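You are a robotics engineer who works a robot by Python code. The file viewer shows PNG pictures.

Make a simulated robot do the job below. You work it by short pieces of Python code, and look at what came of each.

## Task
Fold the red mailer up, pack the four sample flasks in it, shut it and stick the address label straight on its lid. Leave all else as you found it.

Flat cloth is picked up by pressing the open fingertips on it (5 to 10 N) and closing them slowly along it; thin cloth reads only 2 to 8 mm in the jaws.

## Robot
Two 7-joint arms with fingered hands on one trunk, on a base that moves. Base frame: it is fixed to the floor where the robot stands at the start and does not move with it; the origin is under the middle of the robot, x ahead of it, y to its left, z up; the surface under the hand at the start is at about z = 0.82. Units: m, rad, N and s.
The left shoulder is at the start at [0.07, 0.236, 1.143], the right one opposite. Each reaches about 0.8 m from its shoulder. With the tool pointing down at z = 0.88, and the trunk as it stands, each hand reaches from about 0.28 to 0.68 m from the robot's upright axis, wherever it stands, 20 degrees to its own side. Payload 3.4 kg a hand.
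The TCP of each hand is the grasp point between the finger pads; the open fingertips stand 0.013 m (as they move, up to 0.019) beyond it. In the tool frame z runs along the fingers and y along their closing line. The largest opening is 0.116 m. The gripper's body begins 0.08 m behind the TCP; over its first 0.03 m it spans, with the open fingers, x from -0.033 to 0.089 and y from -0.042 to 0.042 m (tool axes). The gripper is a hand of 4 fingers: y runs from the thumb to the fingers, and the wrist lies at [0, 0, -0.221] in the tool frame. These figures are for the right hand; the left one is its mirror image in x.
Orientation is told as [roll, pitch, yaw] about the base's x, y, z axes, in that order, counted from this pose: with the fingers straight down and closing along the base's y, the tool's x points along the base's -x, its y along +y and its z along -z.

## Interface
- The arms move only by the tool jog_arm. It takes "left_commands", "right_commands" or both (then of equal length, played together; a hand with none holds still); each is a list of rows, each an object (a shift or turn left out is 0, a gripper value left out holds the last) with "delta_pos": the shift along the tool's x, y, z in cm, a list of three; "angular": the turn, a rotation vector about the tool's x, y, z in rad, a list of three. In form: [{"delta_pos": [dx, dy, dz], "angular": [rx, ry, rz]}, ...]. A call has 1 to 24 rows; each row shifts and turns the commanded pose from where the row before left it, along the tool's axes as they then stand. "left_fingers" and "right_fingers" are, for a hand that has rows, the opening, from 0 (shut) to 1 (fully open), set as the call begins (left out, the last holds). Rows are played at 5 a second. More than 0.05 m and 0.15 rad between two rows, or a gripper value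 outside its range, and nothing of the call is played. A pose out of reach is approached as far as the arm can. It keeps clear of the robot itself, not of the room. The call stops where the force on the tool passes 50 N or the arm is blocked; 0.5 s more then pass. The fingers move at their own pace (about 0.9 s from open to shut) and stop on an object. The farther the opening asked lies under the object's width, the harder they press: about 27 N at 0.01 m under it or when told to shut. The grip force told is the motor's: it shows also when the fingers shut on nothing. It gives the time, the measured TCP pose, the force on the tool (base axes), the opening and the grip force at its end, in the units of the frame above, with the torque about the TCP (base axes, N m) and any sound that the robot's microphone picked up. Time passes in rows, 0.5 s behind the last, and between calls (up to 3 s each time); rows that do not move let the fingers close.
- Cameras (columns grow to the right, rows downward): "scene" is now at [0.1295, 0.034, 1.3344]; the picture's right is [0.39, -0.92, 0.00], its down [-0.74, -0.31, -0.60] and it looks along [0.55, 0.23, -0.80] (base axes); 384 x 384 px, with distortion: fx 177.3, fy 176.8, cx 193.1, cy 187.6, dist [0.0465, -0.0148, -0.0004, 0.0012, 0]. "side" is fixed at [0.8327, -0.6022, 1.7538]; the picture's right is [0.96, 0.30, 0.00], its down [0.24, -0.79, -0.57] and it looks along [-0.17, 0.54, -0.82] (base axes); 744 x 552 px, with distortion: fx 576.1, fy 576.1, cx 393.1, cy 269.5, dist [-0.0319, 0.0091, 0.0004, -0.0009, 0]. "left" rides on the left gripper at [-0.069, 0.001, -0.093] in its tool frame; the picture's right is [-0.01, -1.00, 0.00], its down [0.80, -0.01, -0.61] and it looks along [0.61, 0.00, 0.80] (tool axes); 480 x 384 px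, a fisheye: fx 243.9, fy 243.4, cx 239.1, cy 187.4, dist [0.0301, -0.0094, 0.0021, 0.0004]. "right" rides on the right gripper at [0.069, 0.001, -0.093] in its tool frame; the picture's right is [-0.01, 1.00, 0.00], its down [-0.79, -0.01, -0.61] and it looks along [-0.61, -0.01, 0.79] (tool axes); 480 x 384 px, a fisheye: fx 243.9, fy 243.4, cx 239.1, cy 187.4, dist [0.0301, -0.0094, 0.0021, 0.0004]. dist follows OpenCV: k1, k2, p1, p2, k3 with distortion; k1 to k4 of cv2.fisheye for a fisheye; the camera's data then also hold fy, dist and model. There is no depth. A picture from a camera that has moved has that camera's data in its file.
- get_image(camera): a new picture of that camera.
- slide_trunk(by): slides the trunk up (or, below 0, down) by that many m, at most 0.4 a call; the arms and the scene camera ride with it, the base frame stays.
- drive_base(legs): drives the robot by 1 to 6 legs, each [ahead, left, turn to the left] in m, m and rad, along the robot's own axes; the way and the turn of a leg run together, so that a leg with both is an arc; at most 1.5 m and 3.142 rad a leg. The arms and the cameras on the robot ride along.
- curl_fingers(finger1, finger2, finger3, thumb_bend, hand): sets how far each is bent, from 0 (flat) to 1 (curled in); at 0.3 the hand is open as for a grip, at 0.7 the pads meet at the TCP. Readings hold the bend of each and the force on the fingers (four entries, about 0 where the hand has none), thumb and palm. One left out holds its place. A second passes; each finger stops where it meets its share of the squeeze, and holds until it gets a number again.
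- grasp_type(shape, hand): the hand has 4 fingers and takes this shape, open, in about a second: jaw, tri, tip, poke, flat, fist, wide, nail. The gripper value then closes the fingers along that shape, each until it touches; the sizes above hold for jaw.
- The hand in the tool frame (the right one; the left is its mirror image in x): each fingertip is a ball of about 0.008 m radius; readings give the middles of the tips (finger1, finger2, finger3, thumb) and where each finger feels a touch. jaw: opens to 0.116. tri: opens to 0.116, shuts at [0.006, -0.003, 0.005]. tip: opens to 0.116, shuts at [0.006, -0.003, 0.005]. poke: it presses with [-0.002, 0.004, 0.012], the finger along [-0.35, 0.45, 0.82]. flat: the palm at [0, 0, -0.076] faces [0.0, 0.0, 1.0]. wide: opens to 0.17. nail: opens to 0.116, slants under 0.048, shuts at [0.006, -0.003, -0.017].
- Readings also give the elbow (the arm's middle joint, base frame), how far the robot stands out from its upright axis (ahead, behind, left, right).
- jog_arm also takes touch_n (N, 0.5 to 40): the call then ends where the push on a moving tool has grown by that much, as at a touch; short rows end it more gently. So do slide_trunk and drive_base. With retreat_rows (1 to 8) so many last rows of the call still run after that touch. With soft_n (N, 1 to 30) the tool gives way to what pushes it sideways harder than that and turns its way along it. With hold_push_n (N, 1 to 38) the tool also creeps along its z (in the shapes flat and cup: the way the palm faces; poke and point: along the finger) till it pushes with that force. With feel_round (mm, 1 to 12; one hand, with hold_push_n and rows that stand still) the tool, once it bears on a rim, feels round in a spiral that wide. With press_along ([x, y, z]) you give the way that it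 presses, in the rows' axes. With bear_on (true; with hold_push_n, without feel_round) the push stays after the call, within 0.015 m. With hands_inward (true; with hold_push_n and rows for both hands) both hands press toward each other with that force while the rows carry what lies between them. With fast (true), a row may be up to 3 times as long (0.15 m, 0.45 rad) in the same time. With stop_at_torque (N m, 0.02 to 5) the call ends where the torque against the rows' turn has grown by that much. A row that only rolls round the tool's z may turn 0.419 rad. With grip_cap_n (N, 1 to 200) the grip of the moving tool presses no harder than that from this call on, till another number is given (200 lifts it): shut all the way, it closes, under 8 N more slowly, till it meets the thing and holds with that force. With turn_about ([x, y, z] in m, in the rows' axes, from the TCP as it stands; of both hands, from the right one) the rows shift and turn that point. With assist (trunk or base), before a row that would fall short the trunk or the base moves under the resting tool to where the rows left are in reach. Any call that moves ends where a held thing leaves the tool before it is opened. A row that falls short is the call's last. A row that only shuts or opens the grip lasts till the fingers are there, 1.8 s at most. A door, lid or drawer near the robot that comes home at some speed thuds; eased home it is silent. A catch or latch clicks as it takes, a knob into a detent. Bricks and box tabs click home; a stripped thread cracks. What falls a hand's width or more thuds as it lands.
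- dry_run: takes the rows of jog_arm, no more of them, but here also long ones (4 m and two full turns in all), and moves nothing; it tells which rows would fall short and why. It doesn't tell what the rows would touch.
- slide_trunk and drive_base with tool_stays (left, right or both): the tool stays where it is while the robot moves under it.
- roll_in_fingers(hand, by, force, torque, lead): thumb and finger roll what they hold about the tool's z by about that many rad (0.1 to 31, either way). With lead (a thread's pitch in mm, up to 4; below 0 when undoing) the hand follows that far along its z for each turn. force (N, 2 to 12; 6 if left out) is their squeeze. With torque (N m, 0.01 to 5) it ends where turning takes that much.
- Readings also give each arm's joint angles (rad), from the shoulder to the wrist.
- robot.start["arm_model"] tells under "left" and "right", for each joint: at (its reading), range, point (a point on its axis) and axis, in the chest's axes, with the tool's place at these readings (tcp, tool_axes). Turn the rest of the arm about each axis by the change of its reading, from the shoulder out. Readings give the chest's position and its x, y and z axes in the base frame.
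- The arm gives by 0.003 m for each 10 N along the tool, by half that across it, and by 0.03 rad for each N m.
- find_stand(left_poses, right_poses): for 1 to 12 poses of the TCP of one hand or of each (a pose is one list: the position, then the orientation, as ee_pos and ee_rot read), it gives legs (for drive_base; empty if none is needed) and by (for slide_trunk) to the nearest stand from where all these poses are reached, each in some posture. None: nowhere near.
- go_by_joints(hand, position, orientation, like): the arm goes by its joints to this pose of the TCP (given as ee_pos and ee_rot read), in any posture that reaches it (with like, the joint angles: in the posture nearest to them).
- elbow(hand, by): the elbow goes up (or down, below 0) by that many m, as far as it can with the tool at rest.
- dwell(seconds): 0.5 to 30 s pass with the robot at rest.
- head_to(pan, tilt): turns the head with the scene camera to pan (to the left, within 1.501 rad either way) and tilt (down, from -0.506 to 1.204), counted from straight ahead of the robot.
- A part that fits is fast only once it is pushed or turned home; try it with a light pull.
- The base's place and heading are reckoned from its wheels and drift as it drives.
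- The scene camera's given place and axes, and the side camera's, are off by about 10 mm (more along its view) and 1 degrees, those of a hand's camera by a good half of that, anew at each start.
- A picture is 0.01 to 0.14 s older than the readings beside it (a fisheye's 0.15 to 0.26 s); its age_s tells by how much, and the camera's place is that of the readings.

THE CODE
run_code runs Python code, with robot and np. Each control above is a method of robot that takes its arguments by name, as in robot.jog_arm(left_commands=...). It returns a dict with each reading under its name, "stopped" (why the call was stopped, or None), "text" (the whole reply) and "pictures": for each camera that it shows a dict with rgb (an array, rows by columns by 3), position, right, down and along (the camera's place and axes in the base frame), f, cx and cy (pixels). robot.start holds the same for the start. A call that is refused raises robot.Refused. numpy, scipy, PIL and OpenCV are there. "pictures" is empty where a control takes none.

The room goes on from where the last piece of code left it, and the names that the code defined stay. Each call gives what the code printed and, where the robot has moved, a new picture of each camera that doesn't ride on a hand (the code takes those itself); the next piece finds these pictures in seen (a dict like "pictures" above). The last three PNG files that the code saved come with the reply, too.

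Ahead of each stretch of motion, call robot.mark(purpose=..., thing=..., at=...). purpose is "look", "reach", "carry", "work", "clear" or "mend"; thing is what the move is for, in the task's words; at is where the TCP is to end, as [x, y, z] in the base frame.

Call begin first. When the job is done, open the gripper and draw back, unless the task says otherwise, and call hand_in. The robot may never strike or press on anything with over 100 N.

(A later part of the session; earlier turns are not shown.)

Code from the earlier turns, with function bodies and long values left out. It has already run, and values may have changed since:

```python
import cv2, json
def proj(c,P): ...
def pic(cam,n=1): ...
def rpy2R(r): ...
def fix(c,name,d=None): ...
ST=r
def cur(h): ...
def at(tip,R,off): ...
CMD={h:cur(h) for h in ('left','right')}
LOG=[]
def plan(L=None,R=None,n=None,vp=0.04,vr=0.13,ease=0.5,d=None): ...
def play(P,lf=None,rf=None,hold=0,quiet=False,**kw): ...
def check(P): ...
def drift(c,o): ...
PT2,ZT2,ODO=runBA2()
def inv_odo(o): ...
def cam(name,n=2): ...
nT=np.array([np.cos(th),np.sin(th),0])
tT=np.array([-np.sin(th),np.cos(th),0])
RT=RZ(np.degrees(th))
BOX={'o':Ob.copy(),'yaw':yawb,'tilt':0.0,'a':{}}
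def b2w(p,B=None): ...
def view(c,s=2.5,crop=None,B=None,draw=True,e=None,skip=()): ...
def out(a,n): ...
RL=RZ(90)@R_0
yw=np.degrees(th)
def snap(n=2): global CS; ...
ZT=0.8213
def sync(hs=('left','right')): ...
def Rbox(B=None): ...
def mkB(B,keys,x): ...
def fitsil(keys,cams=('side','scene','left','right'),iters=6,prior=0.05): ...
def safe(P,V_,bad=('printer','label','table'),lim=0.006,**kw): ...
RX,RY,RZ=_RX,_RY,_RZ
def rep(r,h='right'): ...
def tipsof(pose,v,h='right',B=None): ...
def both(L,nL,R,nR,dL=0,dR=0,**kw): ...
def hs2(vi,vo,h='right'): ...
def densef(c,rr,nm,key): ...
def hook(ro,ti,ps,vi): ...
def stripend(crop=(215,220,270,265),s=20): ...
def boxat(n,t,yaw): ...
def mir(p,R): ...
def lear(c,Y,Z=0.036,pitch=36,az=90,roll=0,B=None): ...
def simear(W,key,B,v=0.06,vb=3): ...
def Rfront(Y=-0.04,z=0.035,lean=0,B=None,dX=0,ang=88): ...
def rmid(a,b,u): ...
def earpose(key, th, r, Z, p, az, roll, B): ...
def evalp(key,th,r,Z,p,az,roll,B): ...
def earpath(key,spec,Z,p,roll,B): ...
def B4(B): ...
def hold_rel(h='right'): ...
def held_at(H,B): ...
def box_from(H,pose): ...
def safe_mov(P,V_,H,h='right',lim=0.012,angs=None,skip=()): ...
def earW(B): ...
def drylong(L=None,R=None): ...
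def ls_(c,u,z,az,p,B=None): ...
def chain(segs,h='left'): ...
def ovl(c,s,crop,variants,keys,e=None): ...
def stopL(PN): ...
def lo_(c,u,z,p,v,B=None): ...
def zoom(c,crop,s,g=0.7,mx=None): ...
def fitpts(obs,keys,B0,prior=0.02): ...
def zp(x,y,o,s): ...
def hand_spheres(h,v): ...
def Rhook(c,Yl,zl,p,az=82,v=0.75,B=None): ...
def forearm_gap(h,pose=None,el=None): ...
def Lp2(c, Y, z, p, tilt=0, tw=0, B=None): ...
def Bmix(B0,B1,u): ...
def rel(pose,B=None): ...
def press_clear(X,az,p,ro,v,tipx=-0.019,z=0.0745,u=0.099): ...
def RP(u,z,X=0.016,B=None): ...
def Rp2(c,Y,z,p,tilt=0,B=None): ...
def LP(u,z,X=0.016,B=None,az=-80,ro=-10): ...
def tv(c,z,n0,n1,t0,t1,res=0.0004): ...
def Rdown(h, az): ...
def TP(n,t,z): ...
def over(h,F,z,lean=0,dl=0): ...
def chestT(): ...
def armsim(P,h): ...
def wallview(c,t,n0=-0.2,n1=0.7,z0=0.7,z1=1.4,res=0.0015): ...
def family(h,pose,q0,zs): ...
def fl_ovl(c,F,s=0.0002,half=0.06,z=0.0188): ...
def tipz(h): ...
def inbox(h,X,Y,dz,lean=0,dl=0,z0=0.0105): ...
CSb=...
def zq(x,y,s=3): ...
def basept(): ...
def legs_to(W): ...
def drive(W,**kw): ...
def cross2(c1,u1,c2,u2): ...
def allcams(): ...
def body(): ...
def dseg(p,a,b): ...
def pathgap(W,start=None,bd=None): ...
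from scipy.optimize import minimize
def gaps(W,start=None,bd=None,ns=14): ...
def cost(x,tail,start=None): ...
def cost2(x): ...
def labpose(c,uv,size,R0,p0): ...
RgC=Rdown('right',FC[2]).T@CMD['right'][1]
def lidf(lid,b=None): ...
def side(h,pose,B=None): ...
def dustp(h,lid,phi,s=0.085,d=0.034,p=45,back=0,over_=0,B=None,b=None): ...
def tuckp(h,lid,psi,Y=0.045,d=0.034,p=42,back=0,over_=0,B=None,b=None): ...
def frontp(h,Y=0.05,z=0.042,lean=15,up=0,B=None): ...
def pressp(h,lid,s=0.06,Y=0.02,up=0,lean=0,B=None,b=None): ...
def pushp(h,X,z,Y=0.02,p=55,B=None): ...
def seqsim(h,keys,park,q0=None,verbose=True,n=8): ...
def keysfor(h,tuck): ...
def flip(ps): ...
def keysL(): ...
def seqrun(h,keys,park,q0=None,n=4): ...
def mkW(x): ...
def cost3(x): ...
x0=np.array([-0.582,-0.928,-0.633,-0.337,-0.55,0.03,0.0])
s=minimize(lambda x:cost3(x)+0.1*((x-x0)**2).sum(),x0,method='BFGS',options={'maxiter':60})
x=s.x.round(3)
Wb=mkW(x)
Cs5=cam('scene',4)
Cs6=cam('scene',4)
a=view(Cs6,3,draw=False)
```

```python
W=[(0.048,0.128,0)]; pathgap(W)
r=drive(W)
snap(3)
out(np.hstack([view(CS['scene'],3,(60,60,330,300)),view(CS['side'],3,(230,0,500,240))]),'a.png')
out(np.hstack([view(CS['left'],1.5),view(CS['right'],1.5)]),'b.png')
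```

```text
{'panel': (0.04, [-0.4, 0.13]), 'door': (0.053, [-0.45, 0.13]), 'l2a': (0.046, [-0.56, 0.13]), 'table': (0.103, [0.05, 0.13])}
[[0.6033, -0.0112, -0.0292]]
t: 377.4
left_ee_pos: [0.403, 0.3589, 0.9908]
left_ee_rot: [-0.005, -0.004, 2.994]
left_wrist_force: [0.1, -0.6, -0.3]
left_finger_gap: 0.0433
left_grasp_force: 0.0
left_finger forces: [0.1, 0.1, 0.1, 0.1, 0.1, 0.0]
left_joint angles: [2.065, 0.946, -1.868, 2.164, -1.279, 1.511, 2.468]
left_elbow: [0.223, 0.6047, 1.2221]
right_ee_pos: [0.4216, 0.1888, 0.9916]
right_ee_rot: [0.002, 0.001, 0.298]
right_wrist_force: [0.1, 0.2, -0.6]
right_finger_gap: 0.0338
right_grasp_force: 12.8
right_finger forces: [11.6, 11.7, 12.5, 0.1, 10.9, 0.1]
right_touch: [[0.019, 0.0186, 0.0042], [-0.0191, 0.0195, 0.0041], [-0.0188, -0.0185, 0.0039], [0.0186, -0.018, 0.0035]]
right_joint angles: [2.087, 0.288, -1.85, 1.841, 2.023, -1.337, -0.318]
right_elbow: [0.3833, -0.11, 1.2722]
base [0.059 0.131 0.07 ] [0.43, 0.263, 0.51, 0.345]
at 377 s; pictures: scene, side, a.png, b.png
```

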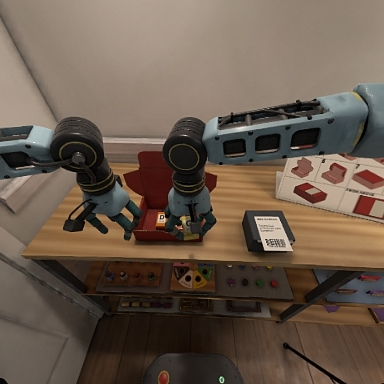

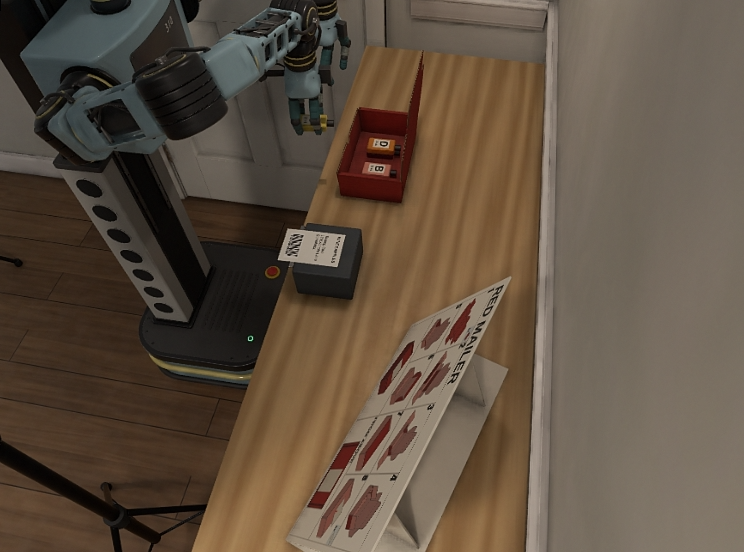

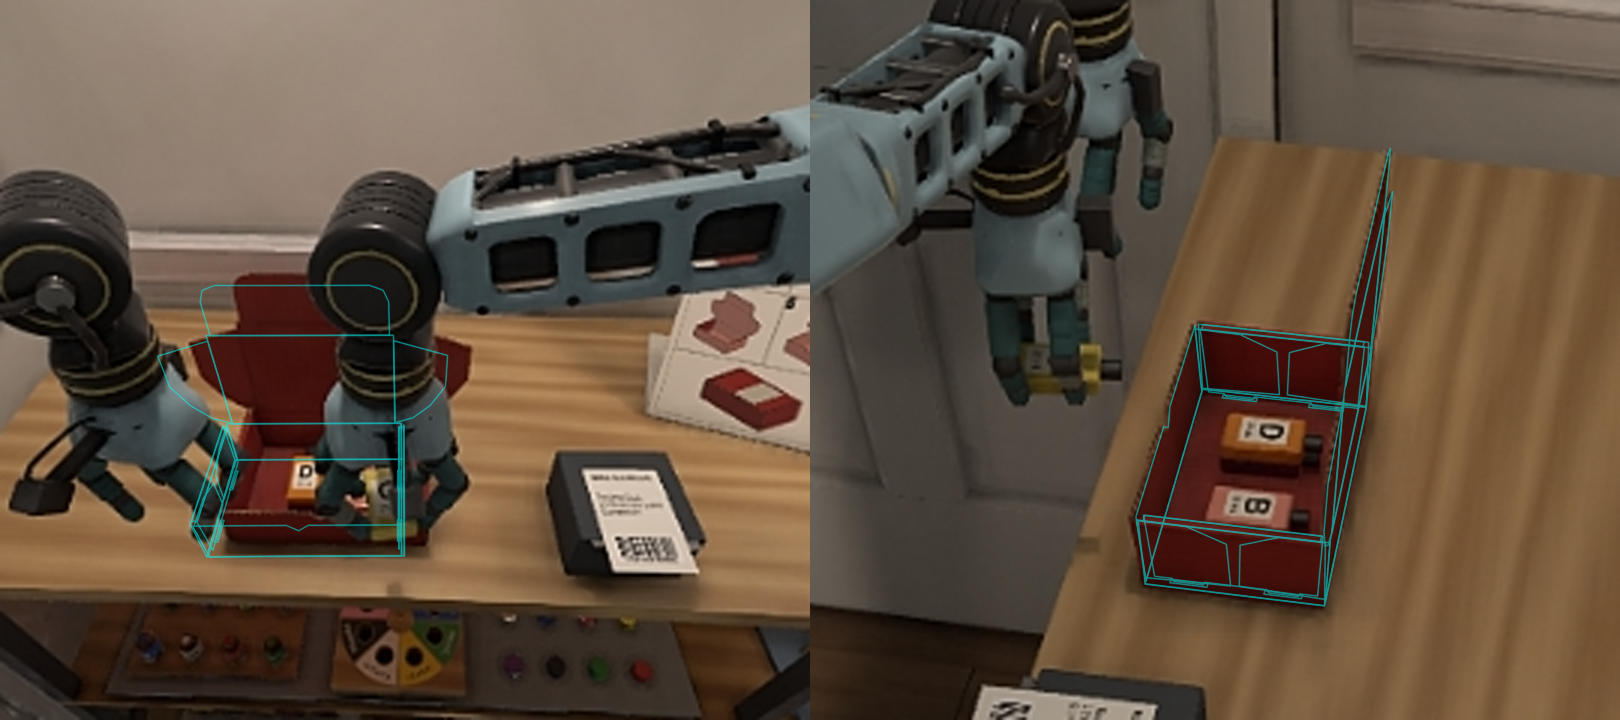

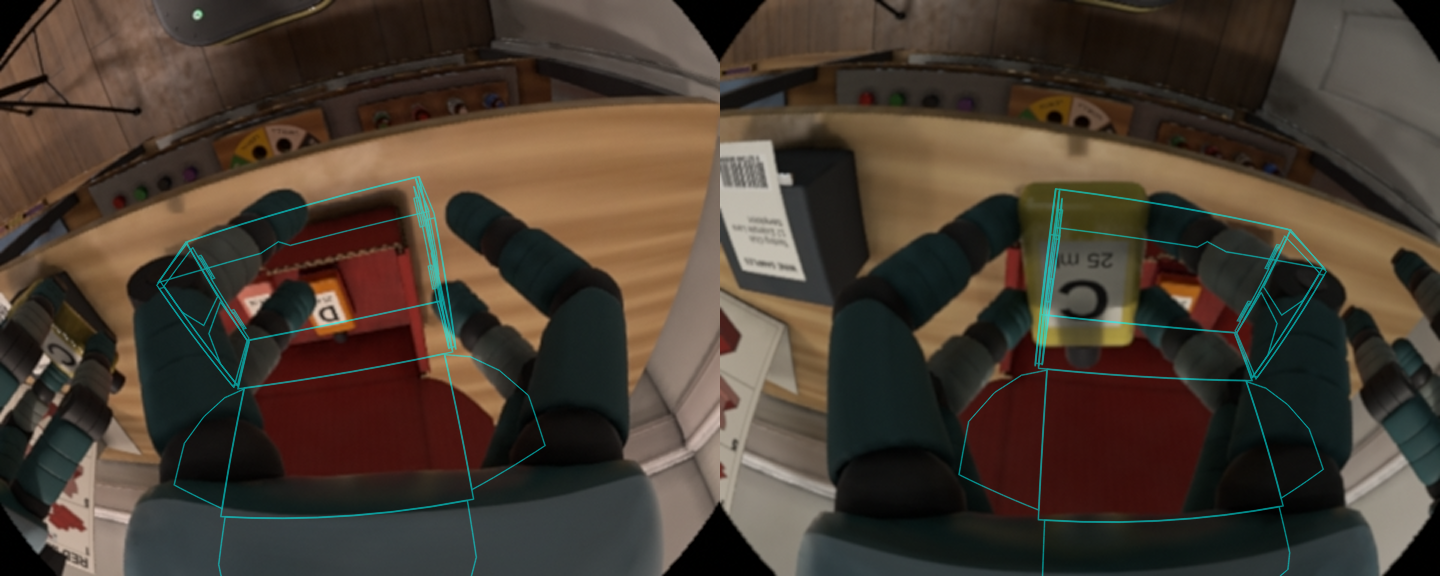

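```python
def bright(im,g=0.7): im=im.astype(float); return (np.clip(im/np.percentile(im,99),0,1)**g*255).astype(np.uint8)
A1=[bright(tv(c,ZT+0.0365,0.49,0.63,0.18,0.32,0.00025)) for c in (CSb['left'],CS['left'])]
A2=[bright(tv(c,0.896,0.40,0.58,-0.18,0.0,0.0003)) for c in (CSb['right'],CS['right'],CS['scene'])]
out(np.hstack(A1),'a.png'); out(np.hstack(A2),'b.png')
out(np.vstack([bright(tv(c,ZT,0.39,0.50,-0.1,0.7,0.0006)) for c in (CSb['left'],CS['left'],CSb['right'],CS['right'],CS['scene'])]),'c.png')
```

```text
at 377 s; pictures: a.png, b.png, c.png
```

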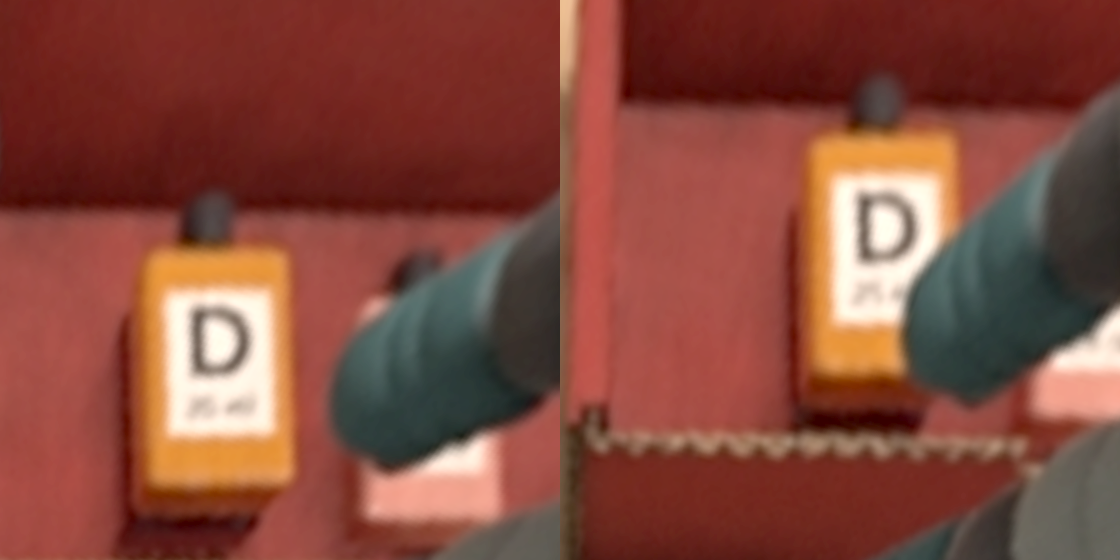

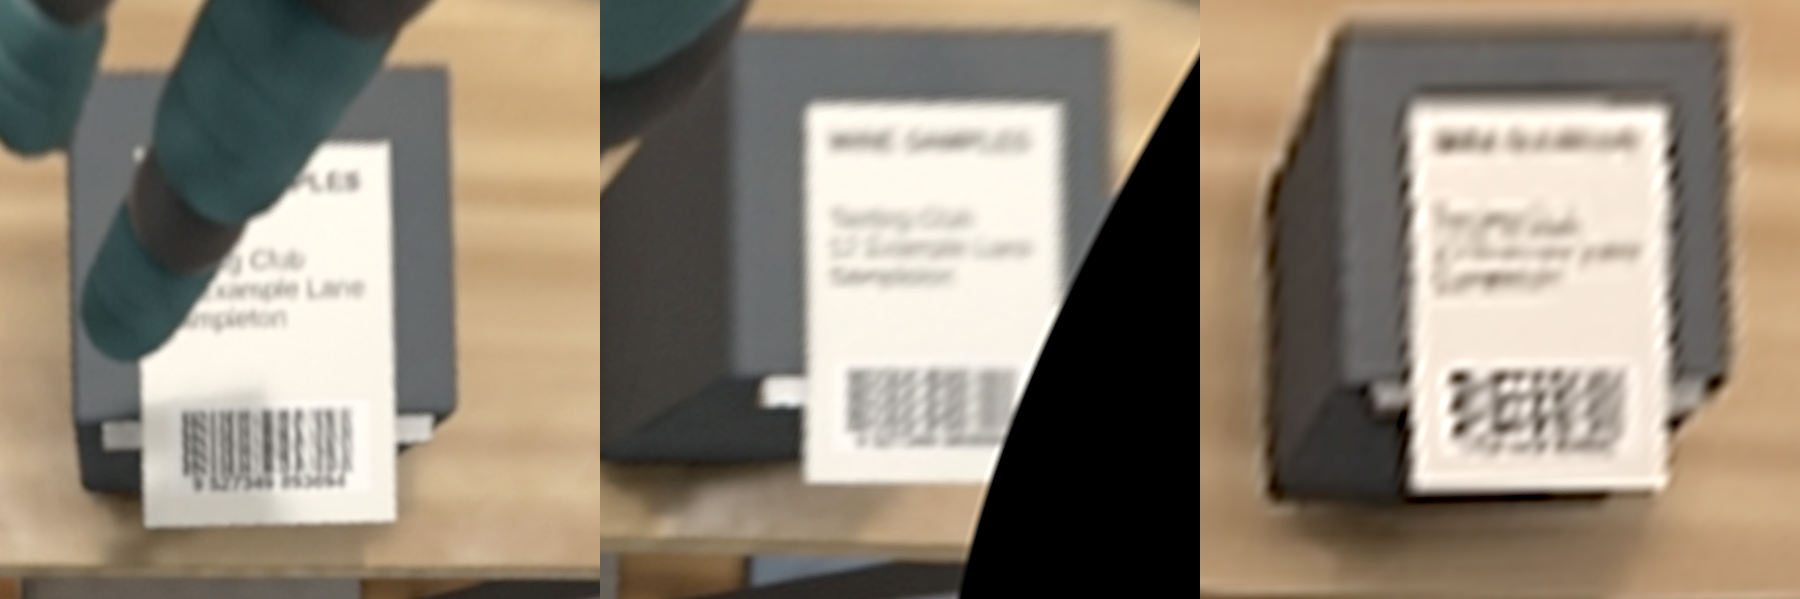

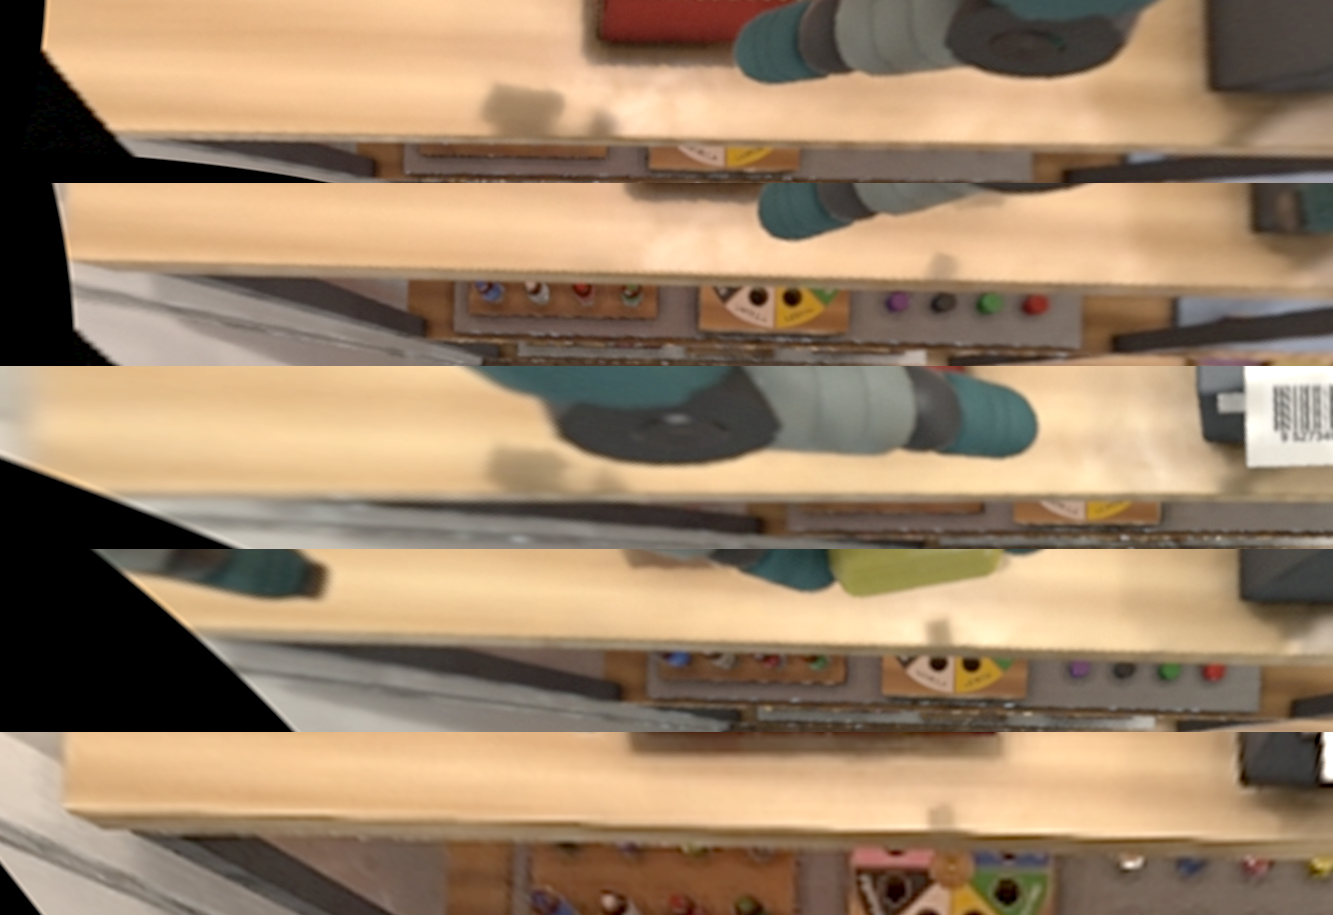

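```python
def setDR(dn,dt,dth):
    # readings show a point q of the old frame at Rz(dth)(q-c)+c+d
    global DR,DRp
    DRp=(dn,dt,dth); c=0.551*nT+0.233*tT; Ri=RZ(-dth); t=c-Ri@(c+dn*nT+dt*tT); DR=[t[0],t[1],np.radians(-dth)]
def toold(r):
    r=dict(r); R=RZ(np.degrees(DR[2])); t=np.array([DR[0],DR[1],0])
    for h in('left','right'):
        for k in('_ee_pos','_elbow'): r[h+k]=(R@np.array(r[h+k])+t).round(5).tolist()
        e=list(r[h+'_ee_rot']); e[2]+=DR[2]; r[h+'_ee_rot']=e
        for k in('_wrist_force','_mean force','_moment'):
            if h+k in r: r[h+k]=(R@np.array(r[h+k])).round(2).tolist()
    r['chest position']=(R@np.array(r['chest position'])+t).tolist(); r['chest axes']=(np.array(r['chest axes'])@R.T).tolist()
    x,y,hh=r['robot x, y, heading']; p=R@[x,y,0]+t; r['robot x, y, heading']=[p[0],p[1],hh+DR[2]]
    return r
RAW=ST
def upd(r,sync=True):
    global ST,RAW
    RAW=r; r=toold(r); ST=r; LOG.append(r)
    if sync:
        for h in CMD: CMD[h]=cur(h)
    return r
def cam(name,n=2):
    c=fix(pic(name,n),name)
    return drift(c,inv_odo(ODO)) if name=='side' else drift(c,DR)
def mark(purpose,thing,p):
    R=RZ(np.degrees(DR[2])); robot.mark(purpose=purpose,thing=thing,at=[float(v) for v in R.T@(np.array(p)-[DR[0],DR[1],0])])
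Rraw=rpy2R(RAW['right_ee_rot'])
setDR(0.0205,-0.0245,-1.13); upd(RAW); print(np.abs(RZ(1.13)@Rraw-cur('right')[1]).max(),basept())
snap(3); Bkeep=mkB(BOX,[],[])
for cams in(('scene',),('left','right'),('scene','left','right'),('side',)):
    BOX.update(mkB(Bkeep,[],[])); fitsil(['x','y','yaw'],cams=cams)
BOX.update(mkB(Bkeep,[],[]))
out(np.hstack([view(CS['scene'],6,(110,140,230,255)),view(CS['left'],2.5,(120,100,380,376)),view(CS['right'],2.5,(150,100,330,376))]),'a.png')
```

```text
5.551115123125783e-17 (np.float64(0.04008673627557282), np.float64(0.14586028119314576), np.float64(1.2000141477952386))
box n,t [0.5513 0.2362] dz 0.0005 yaw rel -0.6 tilt 0.0 roll 0.0 {'f': 88.0, 'efL': 90.0, 'efR': 90.0, 'b': 87.4, 'lid': -0.3, 'ebR': 90.0, 'tuck': 0.0, 'oR': 90.0, 'sR': 90.0, 'iR': 180.0, 'dL': 0.0, 'oL': 90.0, 'ebL': 90.0, 'sL': 90.0, 'iL': 180.0}
{'scene': 84} rms 1.07
box n,t [0.5514 0.2339] dz 0.0005 yaw rel -1.3 tilt 0.0 roll 0.0 {'f': 88.0, 'efL': 90.0, 'efR': 90.0, 'b': 87.4, 'lid': -0.3, 'ebR': 90.0, 'tuck': 0.0, 'oR': 90.0, 'sR': 90.0, 'iR': 180.0, 'dL': 0.0, 'oL': 90.0, 'ebL': 90.0, 'sL': 90.0, 'iL': 180.0}
{'left': 54, 'right': 30} rms 0.66
box n,t [0.5508 0.2352] dz 0.0005 yaw rel -0.4 tilt 0.0 roll 0.0 {'f': 88.0, 'efL': 90.0, 'efR': 90.0, 'b': 87.4, 'lid': -0.3, 'ebR': 90.0, 'tuck': 0.0, 'oR': 90.0, 'sR': 90.0, 'iR': 180.0, 'dL': 0.0, 'oL': 90.0, 'ebL': 90.0, 'sL': 90.0, 'iL': 180.0}
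{'scene': 102, 'left': 64, 'right': 28} rms 1.11
box n,t [0.5502 0.2311] dz 0.0005 yaw rel 0.5 tilt 0.0 roll 0.0 {'f': 88.0, 'efL': 90.0, 'efR': 90.0, 'b': 87.4, 'lid': -0.3, 'ebR': 90.0, 'tuck': 0.0, 'oR': 90.0, 'sR': 90.0, 'iR': 180.0, 'dL': 0.0, 'oL': 90.0, 'ebL': 90.0, 'sL': 90.0, 'iL': 180.0}
{'side': 170} rms 0.99
at 377 s; pictures: a.png
```

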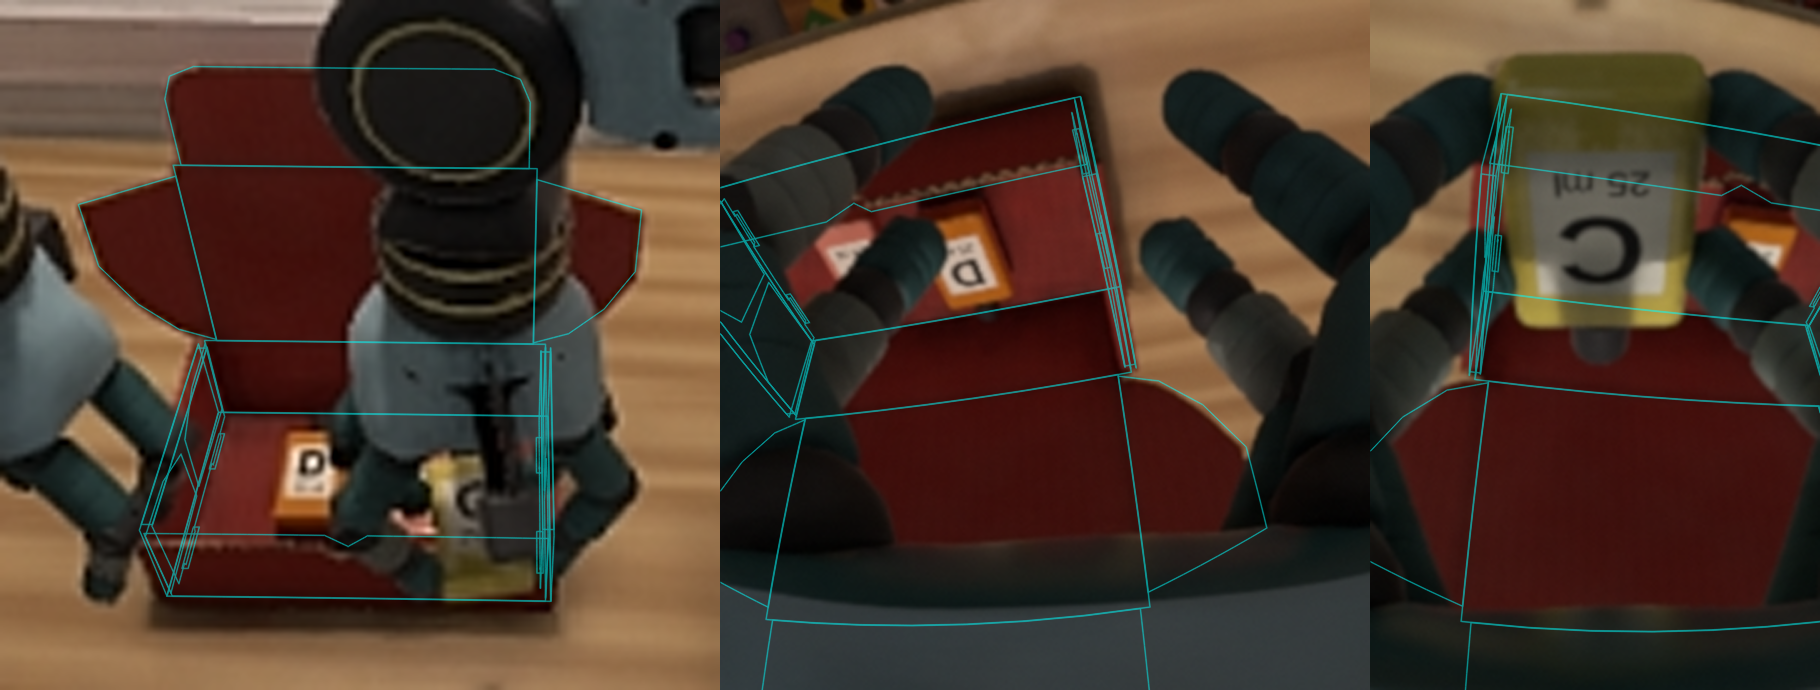

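```python
BOX.update(boxat(0.5508,0.2346,-0.1)); BOX['a']=dict(Bkeep['a'])
def placeC(dz):
    R=Rdown('right',BOX['yaw']-yw)@RgC; return at(b2w([-0.0042,-0.0335,0])*[1,1,0]+[0,0,ZT+0.008+0.0024+0.017+dz],R,[0,0,0.0045])
hC=placeC(0.055); pr,Rr=CMD['right']
Lw=(TP(0.455,0.365,0.15),Rbox()@RX(-15)@RY(-2)@RL)
pl,Rl_=CMD['left']
P=both([(TP(0.44,0.355,0.165),rmid(Rl_,Lw[1],0.35)),Lw],11,[(TP(0.51,0.19,0.135),rmid(Rr,hC[1],0.7)),hC],8,dR=3)
ok=safe(P,{'left':0.38,'right':0.3},show=0.02)
for x in armsim(P,'left')[::5]: print(x)
if ok and check(P):
    mark('carry','sample flask C',placeC(0)[0])
    r=play(P); sync(); print((np.array(ST['left_elbow'])@RT).round(3))
    snap(3); out(np.hstack([view(CS['left'],1.6),view(CS['right'],1.6)]),'b.png')
    out(np.hstack([bright(tv(CS['right'],ZT+z,0.49,0.63,0.16,0.30,0.00025)) for z in(0.0195,0.0365)]),'a.png')
```

```text
{'hands': (0.0452, 0, 'f+omid', 'f+omid')}
(array([ 2.06,  0.97, -1.87,  2.16, -1.29,  1.51,  2.37]), np.float64(0.0), array([0.264, 0.596, 1.221]))
(array([ 2.  ,  1.13, -1.85,  2.14, -1.34,  1.43,  1.63]), np.float64(0.0), array([0.236, 0.62 , 1.198]))
(array([ 1.92,  1.2 , -1.82,  2.08, -1.29,  1.36,  0.91]), np.float64(0.0), array([0.224, 0.629, 1.182]))
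12 rows: every row is in reach
t: 380.9
left_ee_pos: [0.4338, 0.3965, 0.971]
left_ee_rot: [-0.04, 0.261, 1.673]
left_wrist_force: [0.3, 0.0, -0.4]
left_finger_gap: 0.0433
left_grasp_force: 0.0
left_finger forces: [0.0, 0.0, 0.0, 0.1, 0.0, 0.1]
left_joint angles: [1.895, 1.199, -1.796, 2.087, -1.292, 1.358, 0.846]
left_elbow: [0.1747, 0.6378, 1.1801]
right_ee_pos: [0.5414, 0.2424, 0.9099]
right_ee_rot: [-0.002, -0.034, 0.096]
right_wrist_force: [-0.1, 0.2, -0.1]
right_finger_gap: 0.0338
right_grasp_force: 13.0
right_finger forces: [11.4, 11.6, 12.3, 0.1, 11.0, 0.0]
right_touch: [[0.0196, 0.0186, 0.0044], [-0.0193, 0.0195, 0.004], [-0.0186, -0.0191, 0.0048], [0.0196, -0.0194, 0.0042]]
right_joint angles: [1.815, -0.005, -1.963, 1.196, 1.92, -1.295, -0.435]
right_elbow: [0.403, -0.0311, 1.2007]
left joints allow a turn about the tool's z of: [3.84, -2.094]
right joints allow a turn about the tool's z of: [3.665, -2.443]
left off plan mm [ 0.4 -1.  -0.3] deg 0.4
right off plan mm [ 0.6 -1.2  1.7] deg 0.2
[0.222 0.63  1.18 ]
at 381 s; pictures: scene, side, b.png, a.png
```

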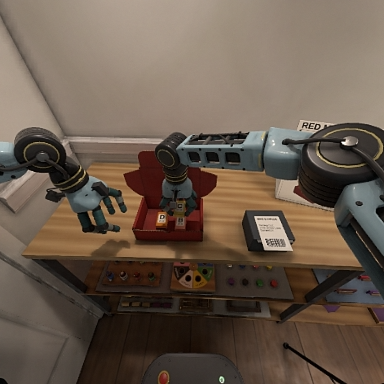

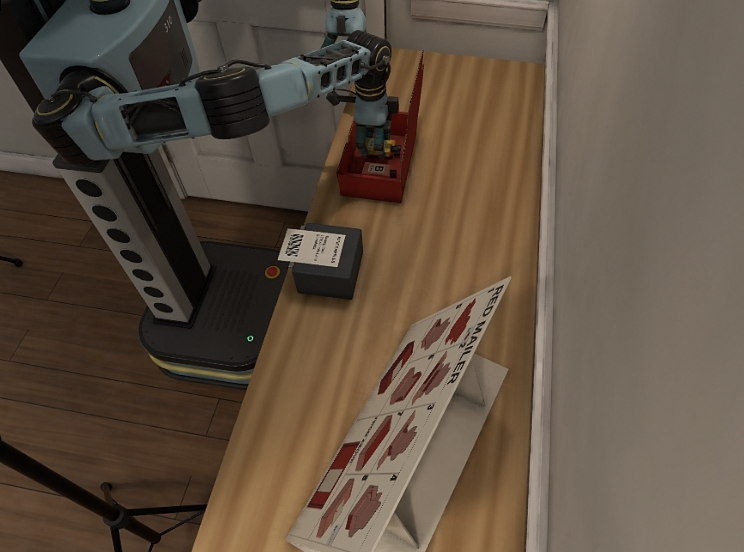

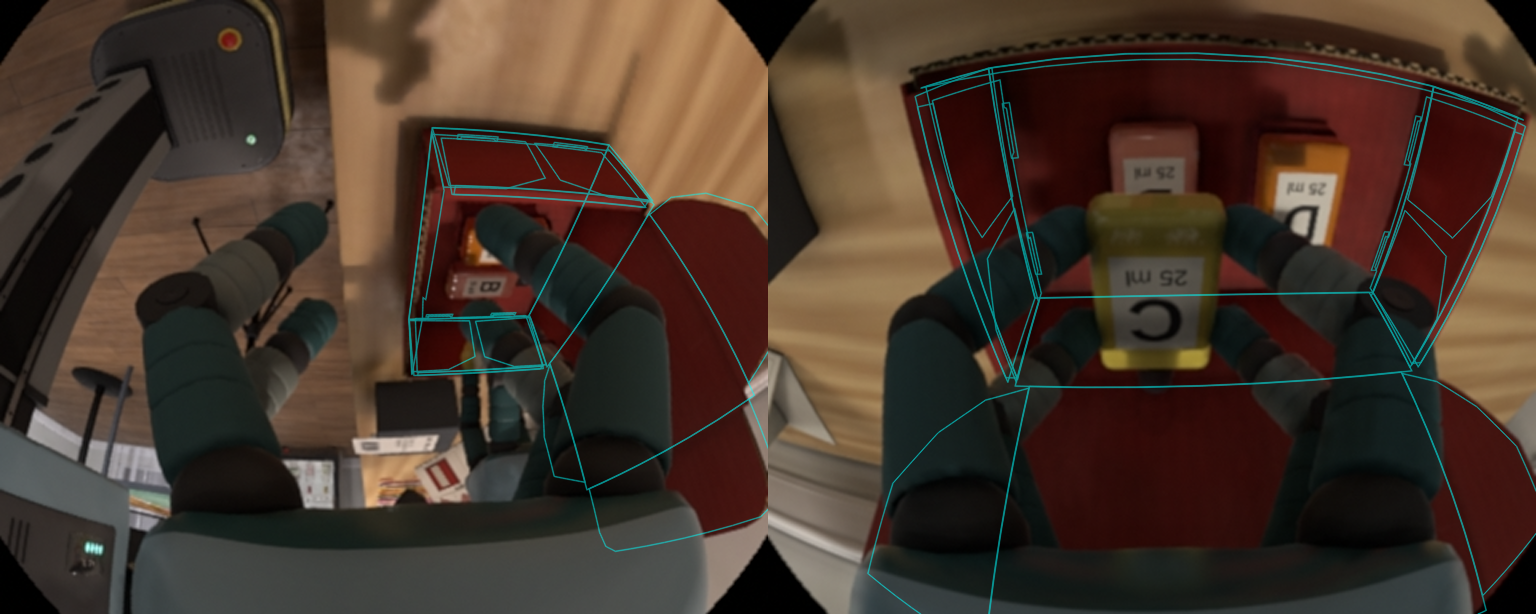

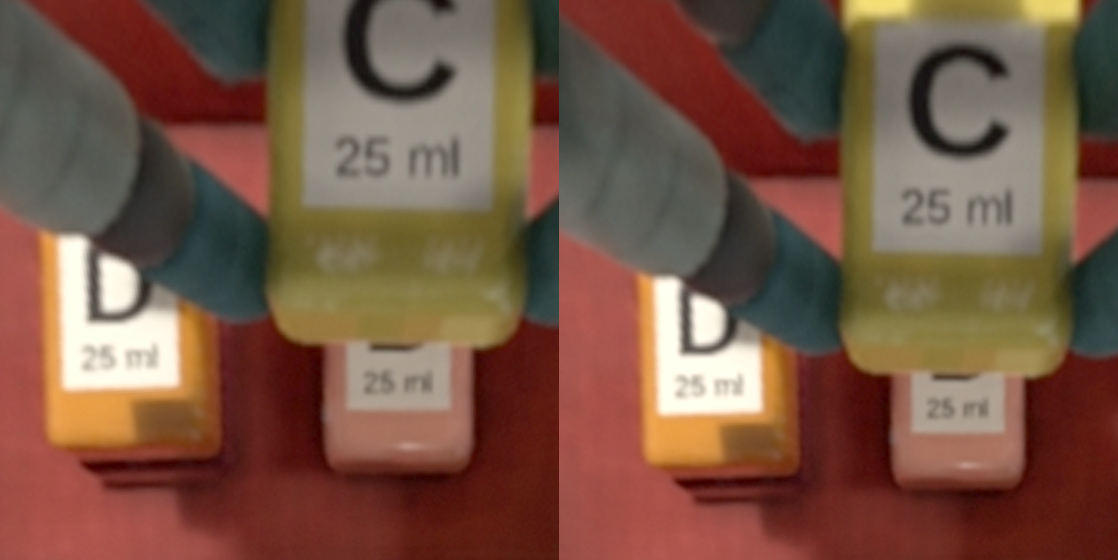

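```python
Bkeep=mkB(BOX,[],[])
for cams in(('right',),('left',),('scene',),('scene','left','right')):
    BOX.update(mkB(Bkeep,[],[])); fitsil(['x','y','yaw'],cams=cams)
R=Rdown('right',0.3)@RgC
pC=at(TP(0.5452,0.2000,0.008+0.0024+0.017),R,[0,0,0.0045])
P=plan(R=[(pC[0]+[0,0,0.025],R),(pC[0]+[0,0,0.0025],R)],n=6)
r=play(P,quiet=True); print(r['stopped'],tipz('right'),ST['right_wrist_force'])
if not r['stopped'] and ST['right_wrist_force'][2]<2:
    r=play(plan(R=[(pC[0]-[0,0,0.003],R)],n=3,ease=0),touch_n=2.0,quiet=True); print(r['stopped'],tipz('right'),ST['right_wrist_force'])
rep(ST,'right'); snap(2); out(np.hstack([view(CS['left'],1.6),bright(view(CS['right'],1.6,draw=False))]),'b.png')
```

```text
box n,t [0.5471 0.2333] dz 0.0005 yaw rel -0.3 tilt 0.0 roll 0.0 {'f': 88.0, 'efL': 90.0, 'efR': 90.0, 'b': 87.4, 'lid': -0.3, 'ebR': 90.0, 'tuck': 0.0, 'oR': 90.0, 'sR': 90.0, 'iR': 180.0, 'dL': 0.0, 'oL': 90.0, 'ebL': 90.0, 'sL': 90.0, 'iL': 180.0}
{'right': 90} rms 0.75
box n,t [0.5468 0.2345] dz 0.0005 yaw rel -2.5 tilt 0.0 roll 0.0 {'f': 88.0, 'efL': 90.0, 'efR': 90.0, 'b': 87.4, 'lid': -0.3, 'ebR': 90.0, 'tuck': 0.0, 'oR': 90.0, 'sR': 90.0, 'iR': 180.0, 'dL': 0.0, 'oL': 90.0, 'ebL': 90.0, 'sL': 90.0, 'iL': 180.0}
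{'left': 103} rms 1.02
box n,t [0.5503 0.2336] dz 0.0005 yaw rel 0.3 tilt 0.0 roll 0.0 {'f': 88.0, 'efL': 90.0, 'efR': 90.0, 'b': 87.4, 'lid': -0.3, 'ebR': 90.0, 'tuck': 0.0, 'oR': 90.0, 'sR': 90.0, 'iR': 180.0, 'dL': 0.0, 'oL': 90.0, 'ebL': 90.0, 'sL': 90.0, 'iL': 180.0}
{'scene': 199} rms 1.29
box n,t [0.5489 0.2335] dz 0.0005 yaw rel 0.2 tilt 0.0 roll 0.0 {'f': 88.0, 'efL': 90.0, 'efR': 90.0, 'b': 87.4, 'lid': -0.3, 'ebR': 90.0, 'tuck': 0.0, 'oR': 90.0, 'sR': 90.0, 'iR': 180.0, 'dL': 0.0, 'oL': 90.0, 'ebL': 90.0, 'sL': 90.0, 'iL': 180.0}
{'scene': 182, 'left': 93, 'right': 82} rms 1.13
None [27.7 29.3 28.7 26.9] [-0.21, 0.6, 0.3]
stopped in row 3 (right hand): the force on the tool changed by as much as was asked; the commanded pose now lies on the row's line, as far along as the tool got [27.4 29.1 28.5 26.7] [0.4, 0.11, 1.8]
right tips [[-22.9, -6.4, 26.9], [15.5, -7.5, 28.6], [15.4, -55.0, 28.0], [-22.9, -55.5, 26.2]] F [0.4 0.1 1.8] [0.59, 0.59, 0.59, 0.58]
at 384 s; pictures: scene, side, b.png
```

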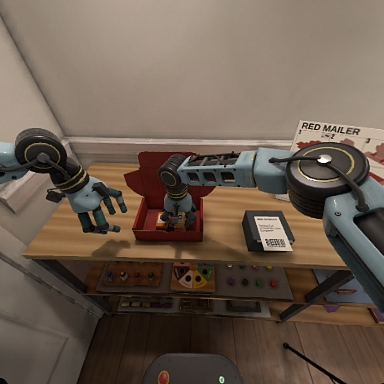

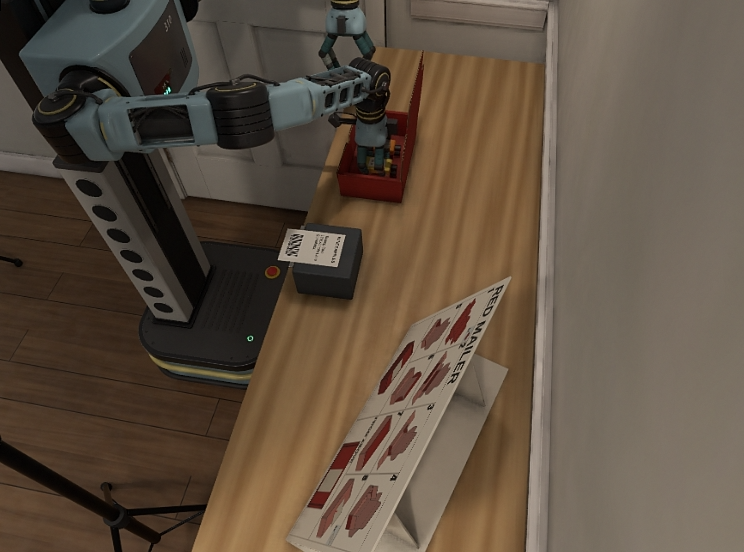

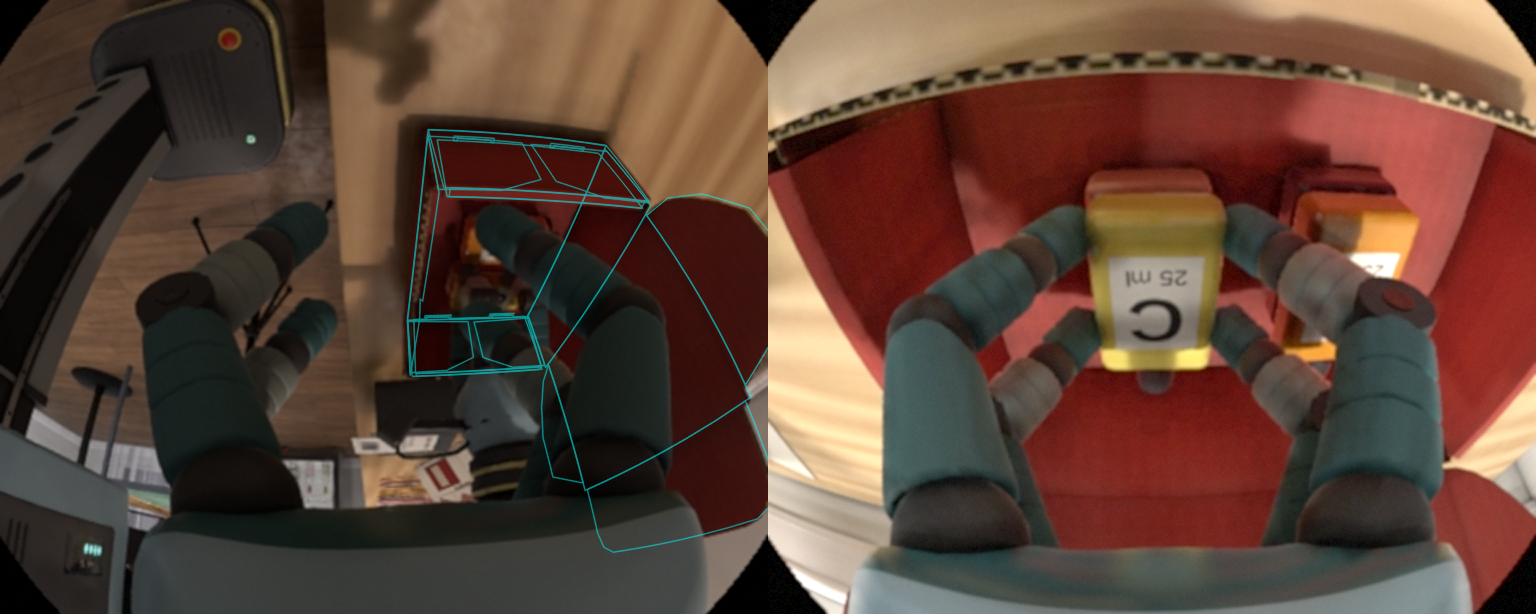

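```python
BOX.update(boxat(0.5486,0.2335,0.1)); BOX['a']=dict(Bkeep['a'],f=87.5)
pr,Rr=CMD['right']; tb=tuckp('right',0,0,back=0.058); t0=tuckp('right',0,0)
PR=chain([([(pr,Rr)],dict(n=2)),([(pr+[0,0,0.05],Rr),(b2w([-0.012,-0.05,0.135]),rmid(Rr,tb[1],0.1)),(b2w([-0.015,-0.085,0.22]),rmid(Rr,tb[1],0.55)),(b2w([0.02,-0.10,0.28]),rmid(Rr,tb[1],0.9)),tb],dict(n=18))],'right')['right']
f0=frontp('left',dict(a=0)['a']+0.05,0.043); fu=frontp('left',0.05,0.043,up=0.055)
PL=plan(L=[(fu[0]+[0,0,0.02]+0.02*tT,fu[1]),fu,f0],n=10)['left']; PL=[CMD['left']]*(len(PR)-len(PL))+PL
P={'left':PL,'right':PR}
safe(P,{'left':0.25,'right':0.345},show=0.015,skip=('base',)); check(P)
for x in armsim(P,'right')[::4]+armsim(P,'right')[-1:]: print(x)
print(tipsof(f0,0.25,'left'),tipsof(t0,0.0,'right'))
```

```text
{'r efR:f-cmid': (0.0093, 0), 'r ebR:f-omid': (0.0114, 1), 'r oR:f-cmid': (0.0115, 0), 'r oR:f-omid': (0.0116, 1), 'r sR:f-cprox': (0.0127, 1), 'r sR:f-cmid': (0.0058, 1), 'r sR:f-oprox': (0.0133, 0), 'r sR:f-omid': (0.0058, 1), 'r iR:f-cprox': (0.0127, 1), 'r iR:f-cmid': (0.0057, 0), 'r iR:f-oprox': (0.0133, 0), 'r iR:f-omid': (0.0058, 1), 'hands': (0.0881, 4, 'f-otip', 'f+cmid'), 'l f:f+ctip': (0.0133, 17), 'l f:f-ctip': (0.0136, 18), 'l f:f+otip': (0.013, 19), 'l f:f-otip': (0.014, 18), 'r tuck:f-ctip': (0.0128, 18), 'l sL:f-cmid': (0.0127, 19), 'l iL:f-cmid': (0.0127, 19)}
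20 rows: every row is in reach
(array([ 1.71, -0.04, -2.02,  1.16,  1.86, -1.2 , -0.44]), np.float64(0.0), array([ 0.387, -0.046,  1.171]))
(array([ 1.84,  0.04, -1.94,  1.27,  1.9 , -1.27, -0.46]), np.float64(0.0), array([ 0.384, -0.068,  1.21 ]))
(array([ 1.97,  0.39, -1.83,  1.64,  1.86, -1.16, -0.79]), np.float64(0.0), array([ 0.364, -0.163,  1.241]))
(array([ 1.9 ,  0.65, -1.68,  1.75,  1.94, -1.07, -1.38]), np.float64(0.0), array([ 0.343, -0.226,  1.22 ]))
(array([ 1.77,  0.67, -1.49,  1.52,  2.16, -1.16, -2.07]), np.float64(0.0), array([ 0.347, -0.231,  1.194]))
(array([ 1.67,  0.44, -1.42,  1.04,  2.25, -1.31, -2.52]), np.float64(0.0), array([ 0.377, -0.173,  1.176]))
[[-90, 68, 37], [-90, 31, 47], [-45, 32, 49], [-45, 69, 39]] [[68, -58, 214], [69, -32, 242], [85, -32, 241], [84, -58, 213]]
at 384 s; pictures: scene, side
```

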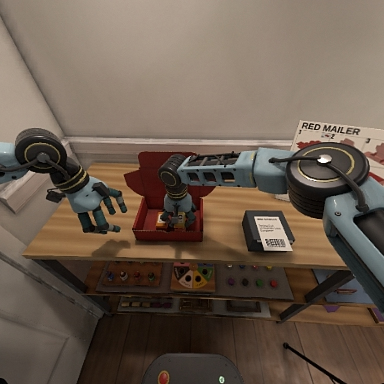

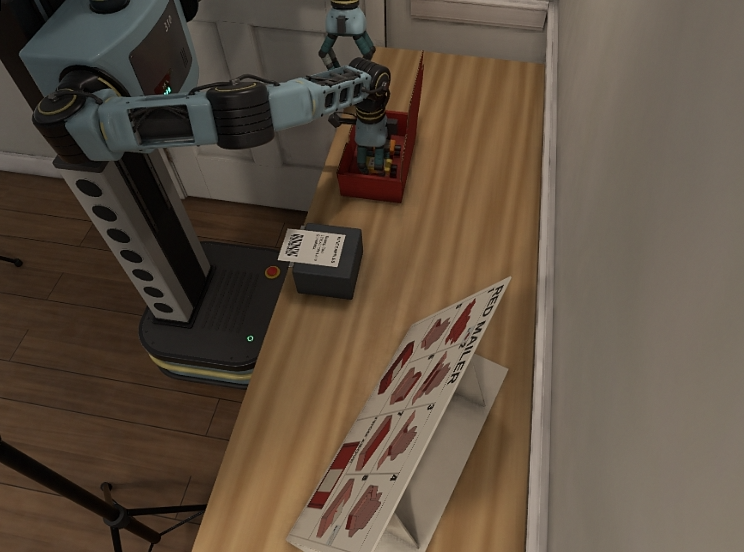

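```python
mark('reach','red mailer: tuck flap',t0[0])
r=play(P,lf=0.25,rf=0.345); sync(); rep(r,'left')
snap(3); out(np.hstack([bright(view(CS['left'],1.6)),bright(view(CS['right'],1.6))]),'b.png')
out(np.hstack([view(CS['scene'],6,(110,120,250,255)),view(CS['side'],4.5,(300,30,460,210))]),'a.png')
```

```text
t: 389.1
left_ee_pos: [0.4681, 0.3182, 0.8687]
left_ee_rot: [-0.041, 0.262, 1.674]
left_wrist_force: [-0.1, 1.0, -1.0]
left_finger_gap: 0.028
left_grasp_force: 0.2
left_finger forces: [0.0, 0.1, 0.0, 0.0, 0.1, 0.0]
left_joint angles: [1.695, 0.88, -1.904, 1.958, -1.484, 1.075, 1.014]
left_elbow: [0.2523, 0.5962, 1.1599]
right_ee_pos: [0.6283, 0.1911, 1.0912]
right_ee_rot: [0.073, -0.835, 1.622]
right_wrist_force: [0.2, -0.8, 0.8]
right_finger_gap: 0.04
right_grasp_force: 0.0
right_finger forces: [0.0, 0.0, 0.0, 0.0, 0.0, 0.0]
right_joint angles: [1.672, 0.443, -1.415, 1.047, 2.246, -1.312, -2.512]
right_elbow: [0.4083, -0.1469, 1.1779]
left joints allow a turn about the tool's z of: [4.014, -1.92]
right joints allow a turn about the tool's z of: [5.76, -0.524]
left off plan mm [ 1.  -2.  -0.9] deg 0.4
right off plan mm [ 1.2 -1.7  0. ] deg 0.2
left tips [[-89.2, 65.6, 36.9], [-88.1, 29.1, 46.2], [-43.5, 30.1, 47.8], [-43.8, 67.4, 38.0]] F [ 0.  1. -1.] [0.6, 0.6, 0.6, 0.61]
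at 389 s; pictures: scene, side, b.png, a.png
```

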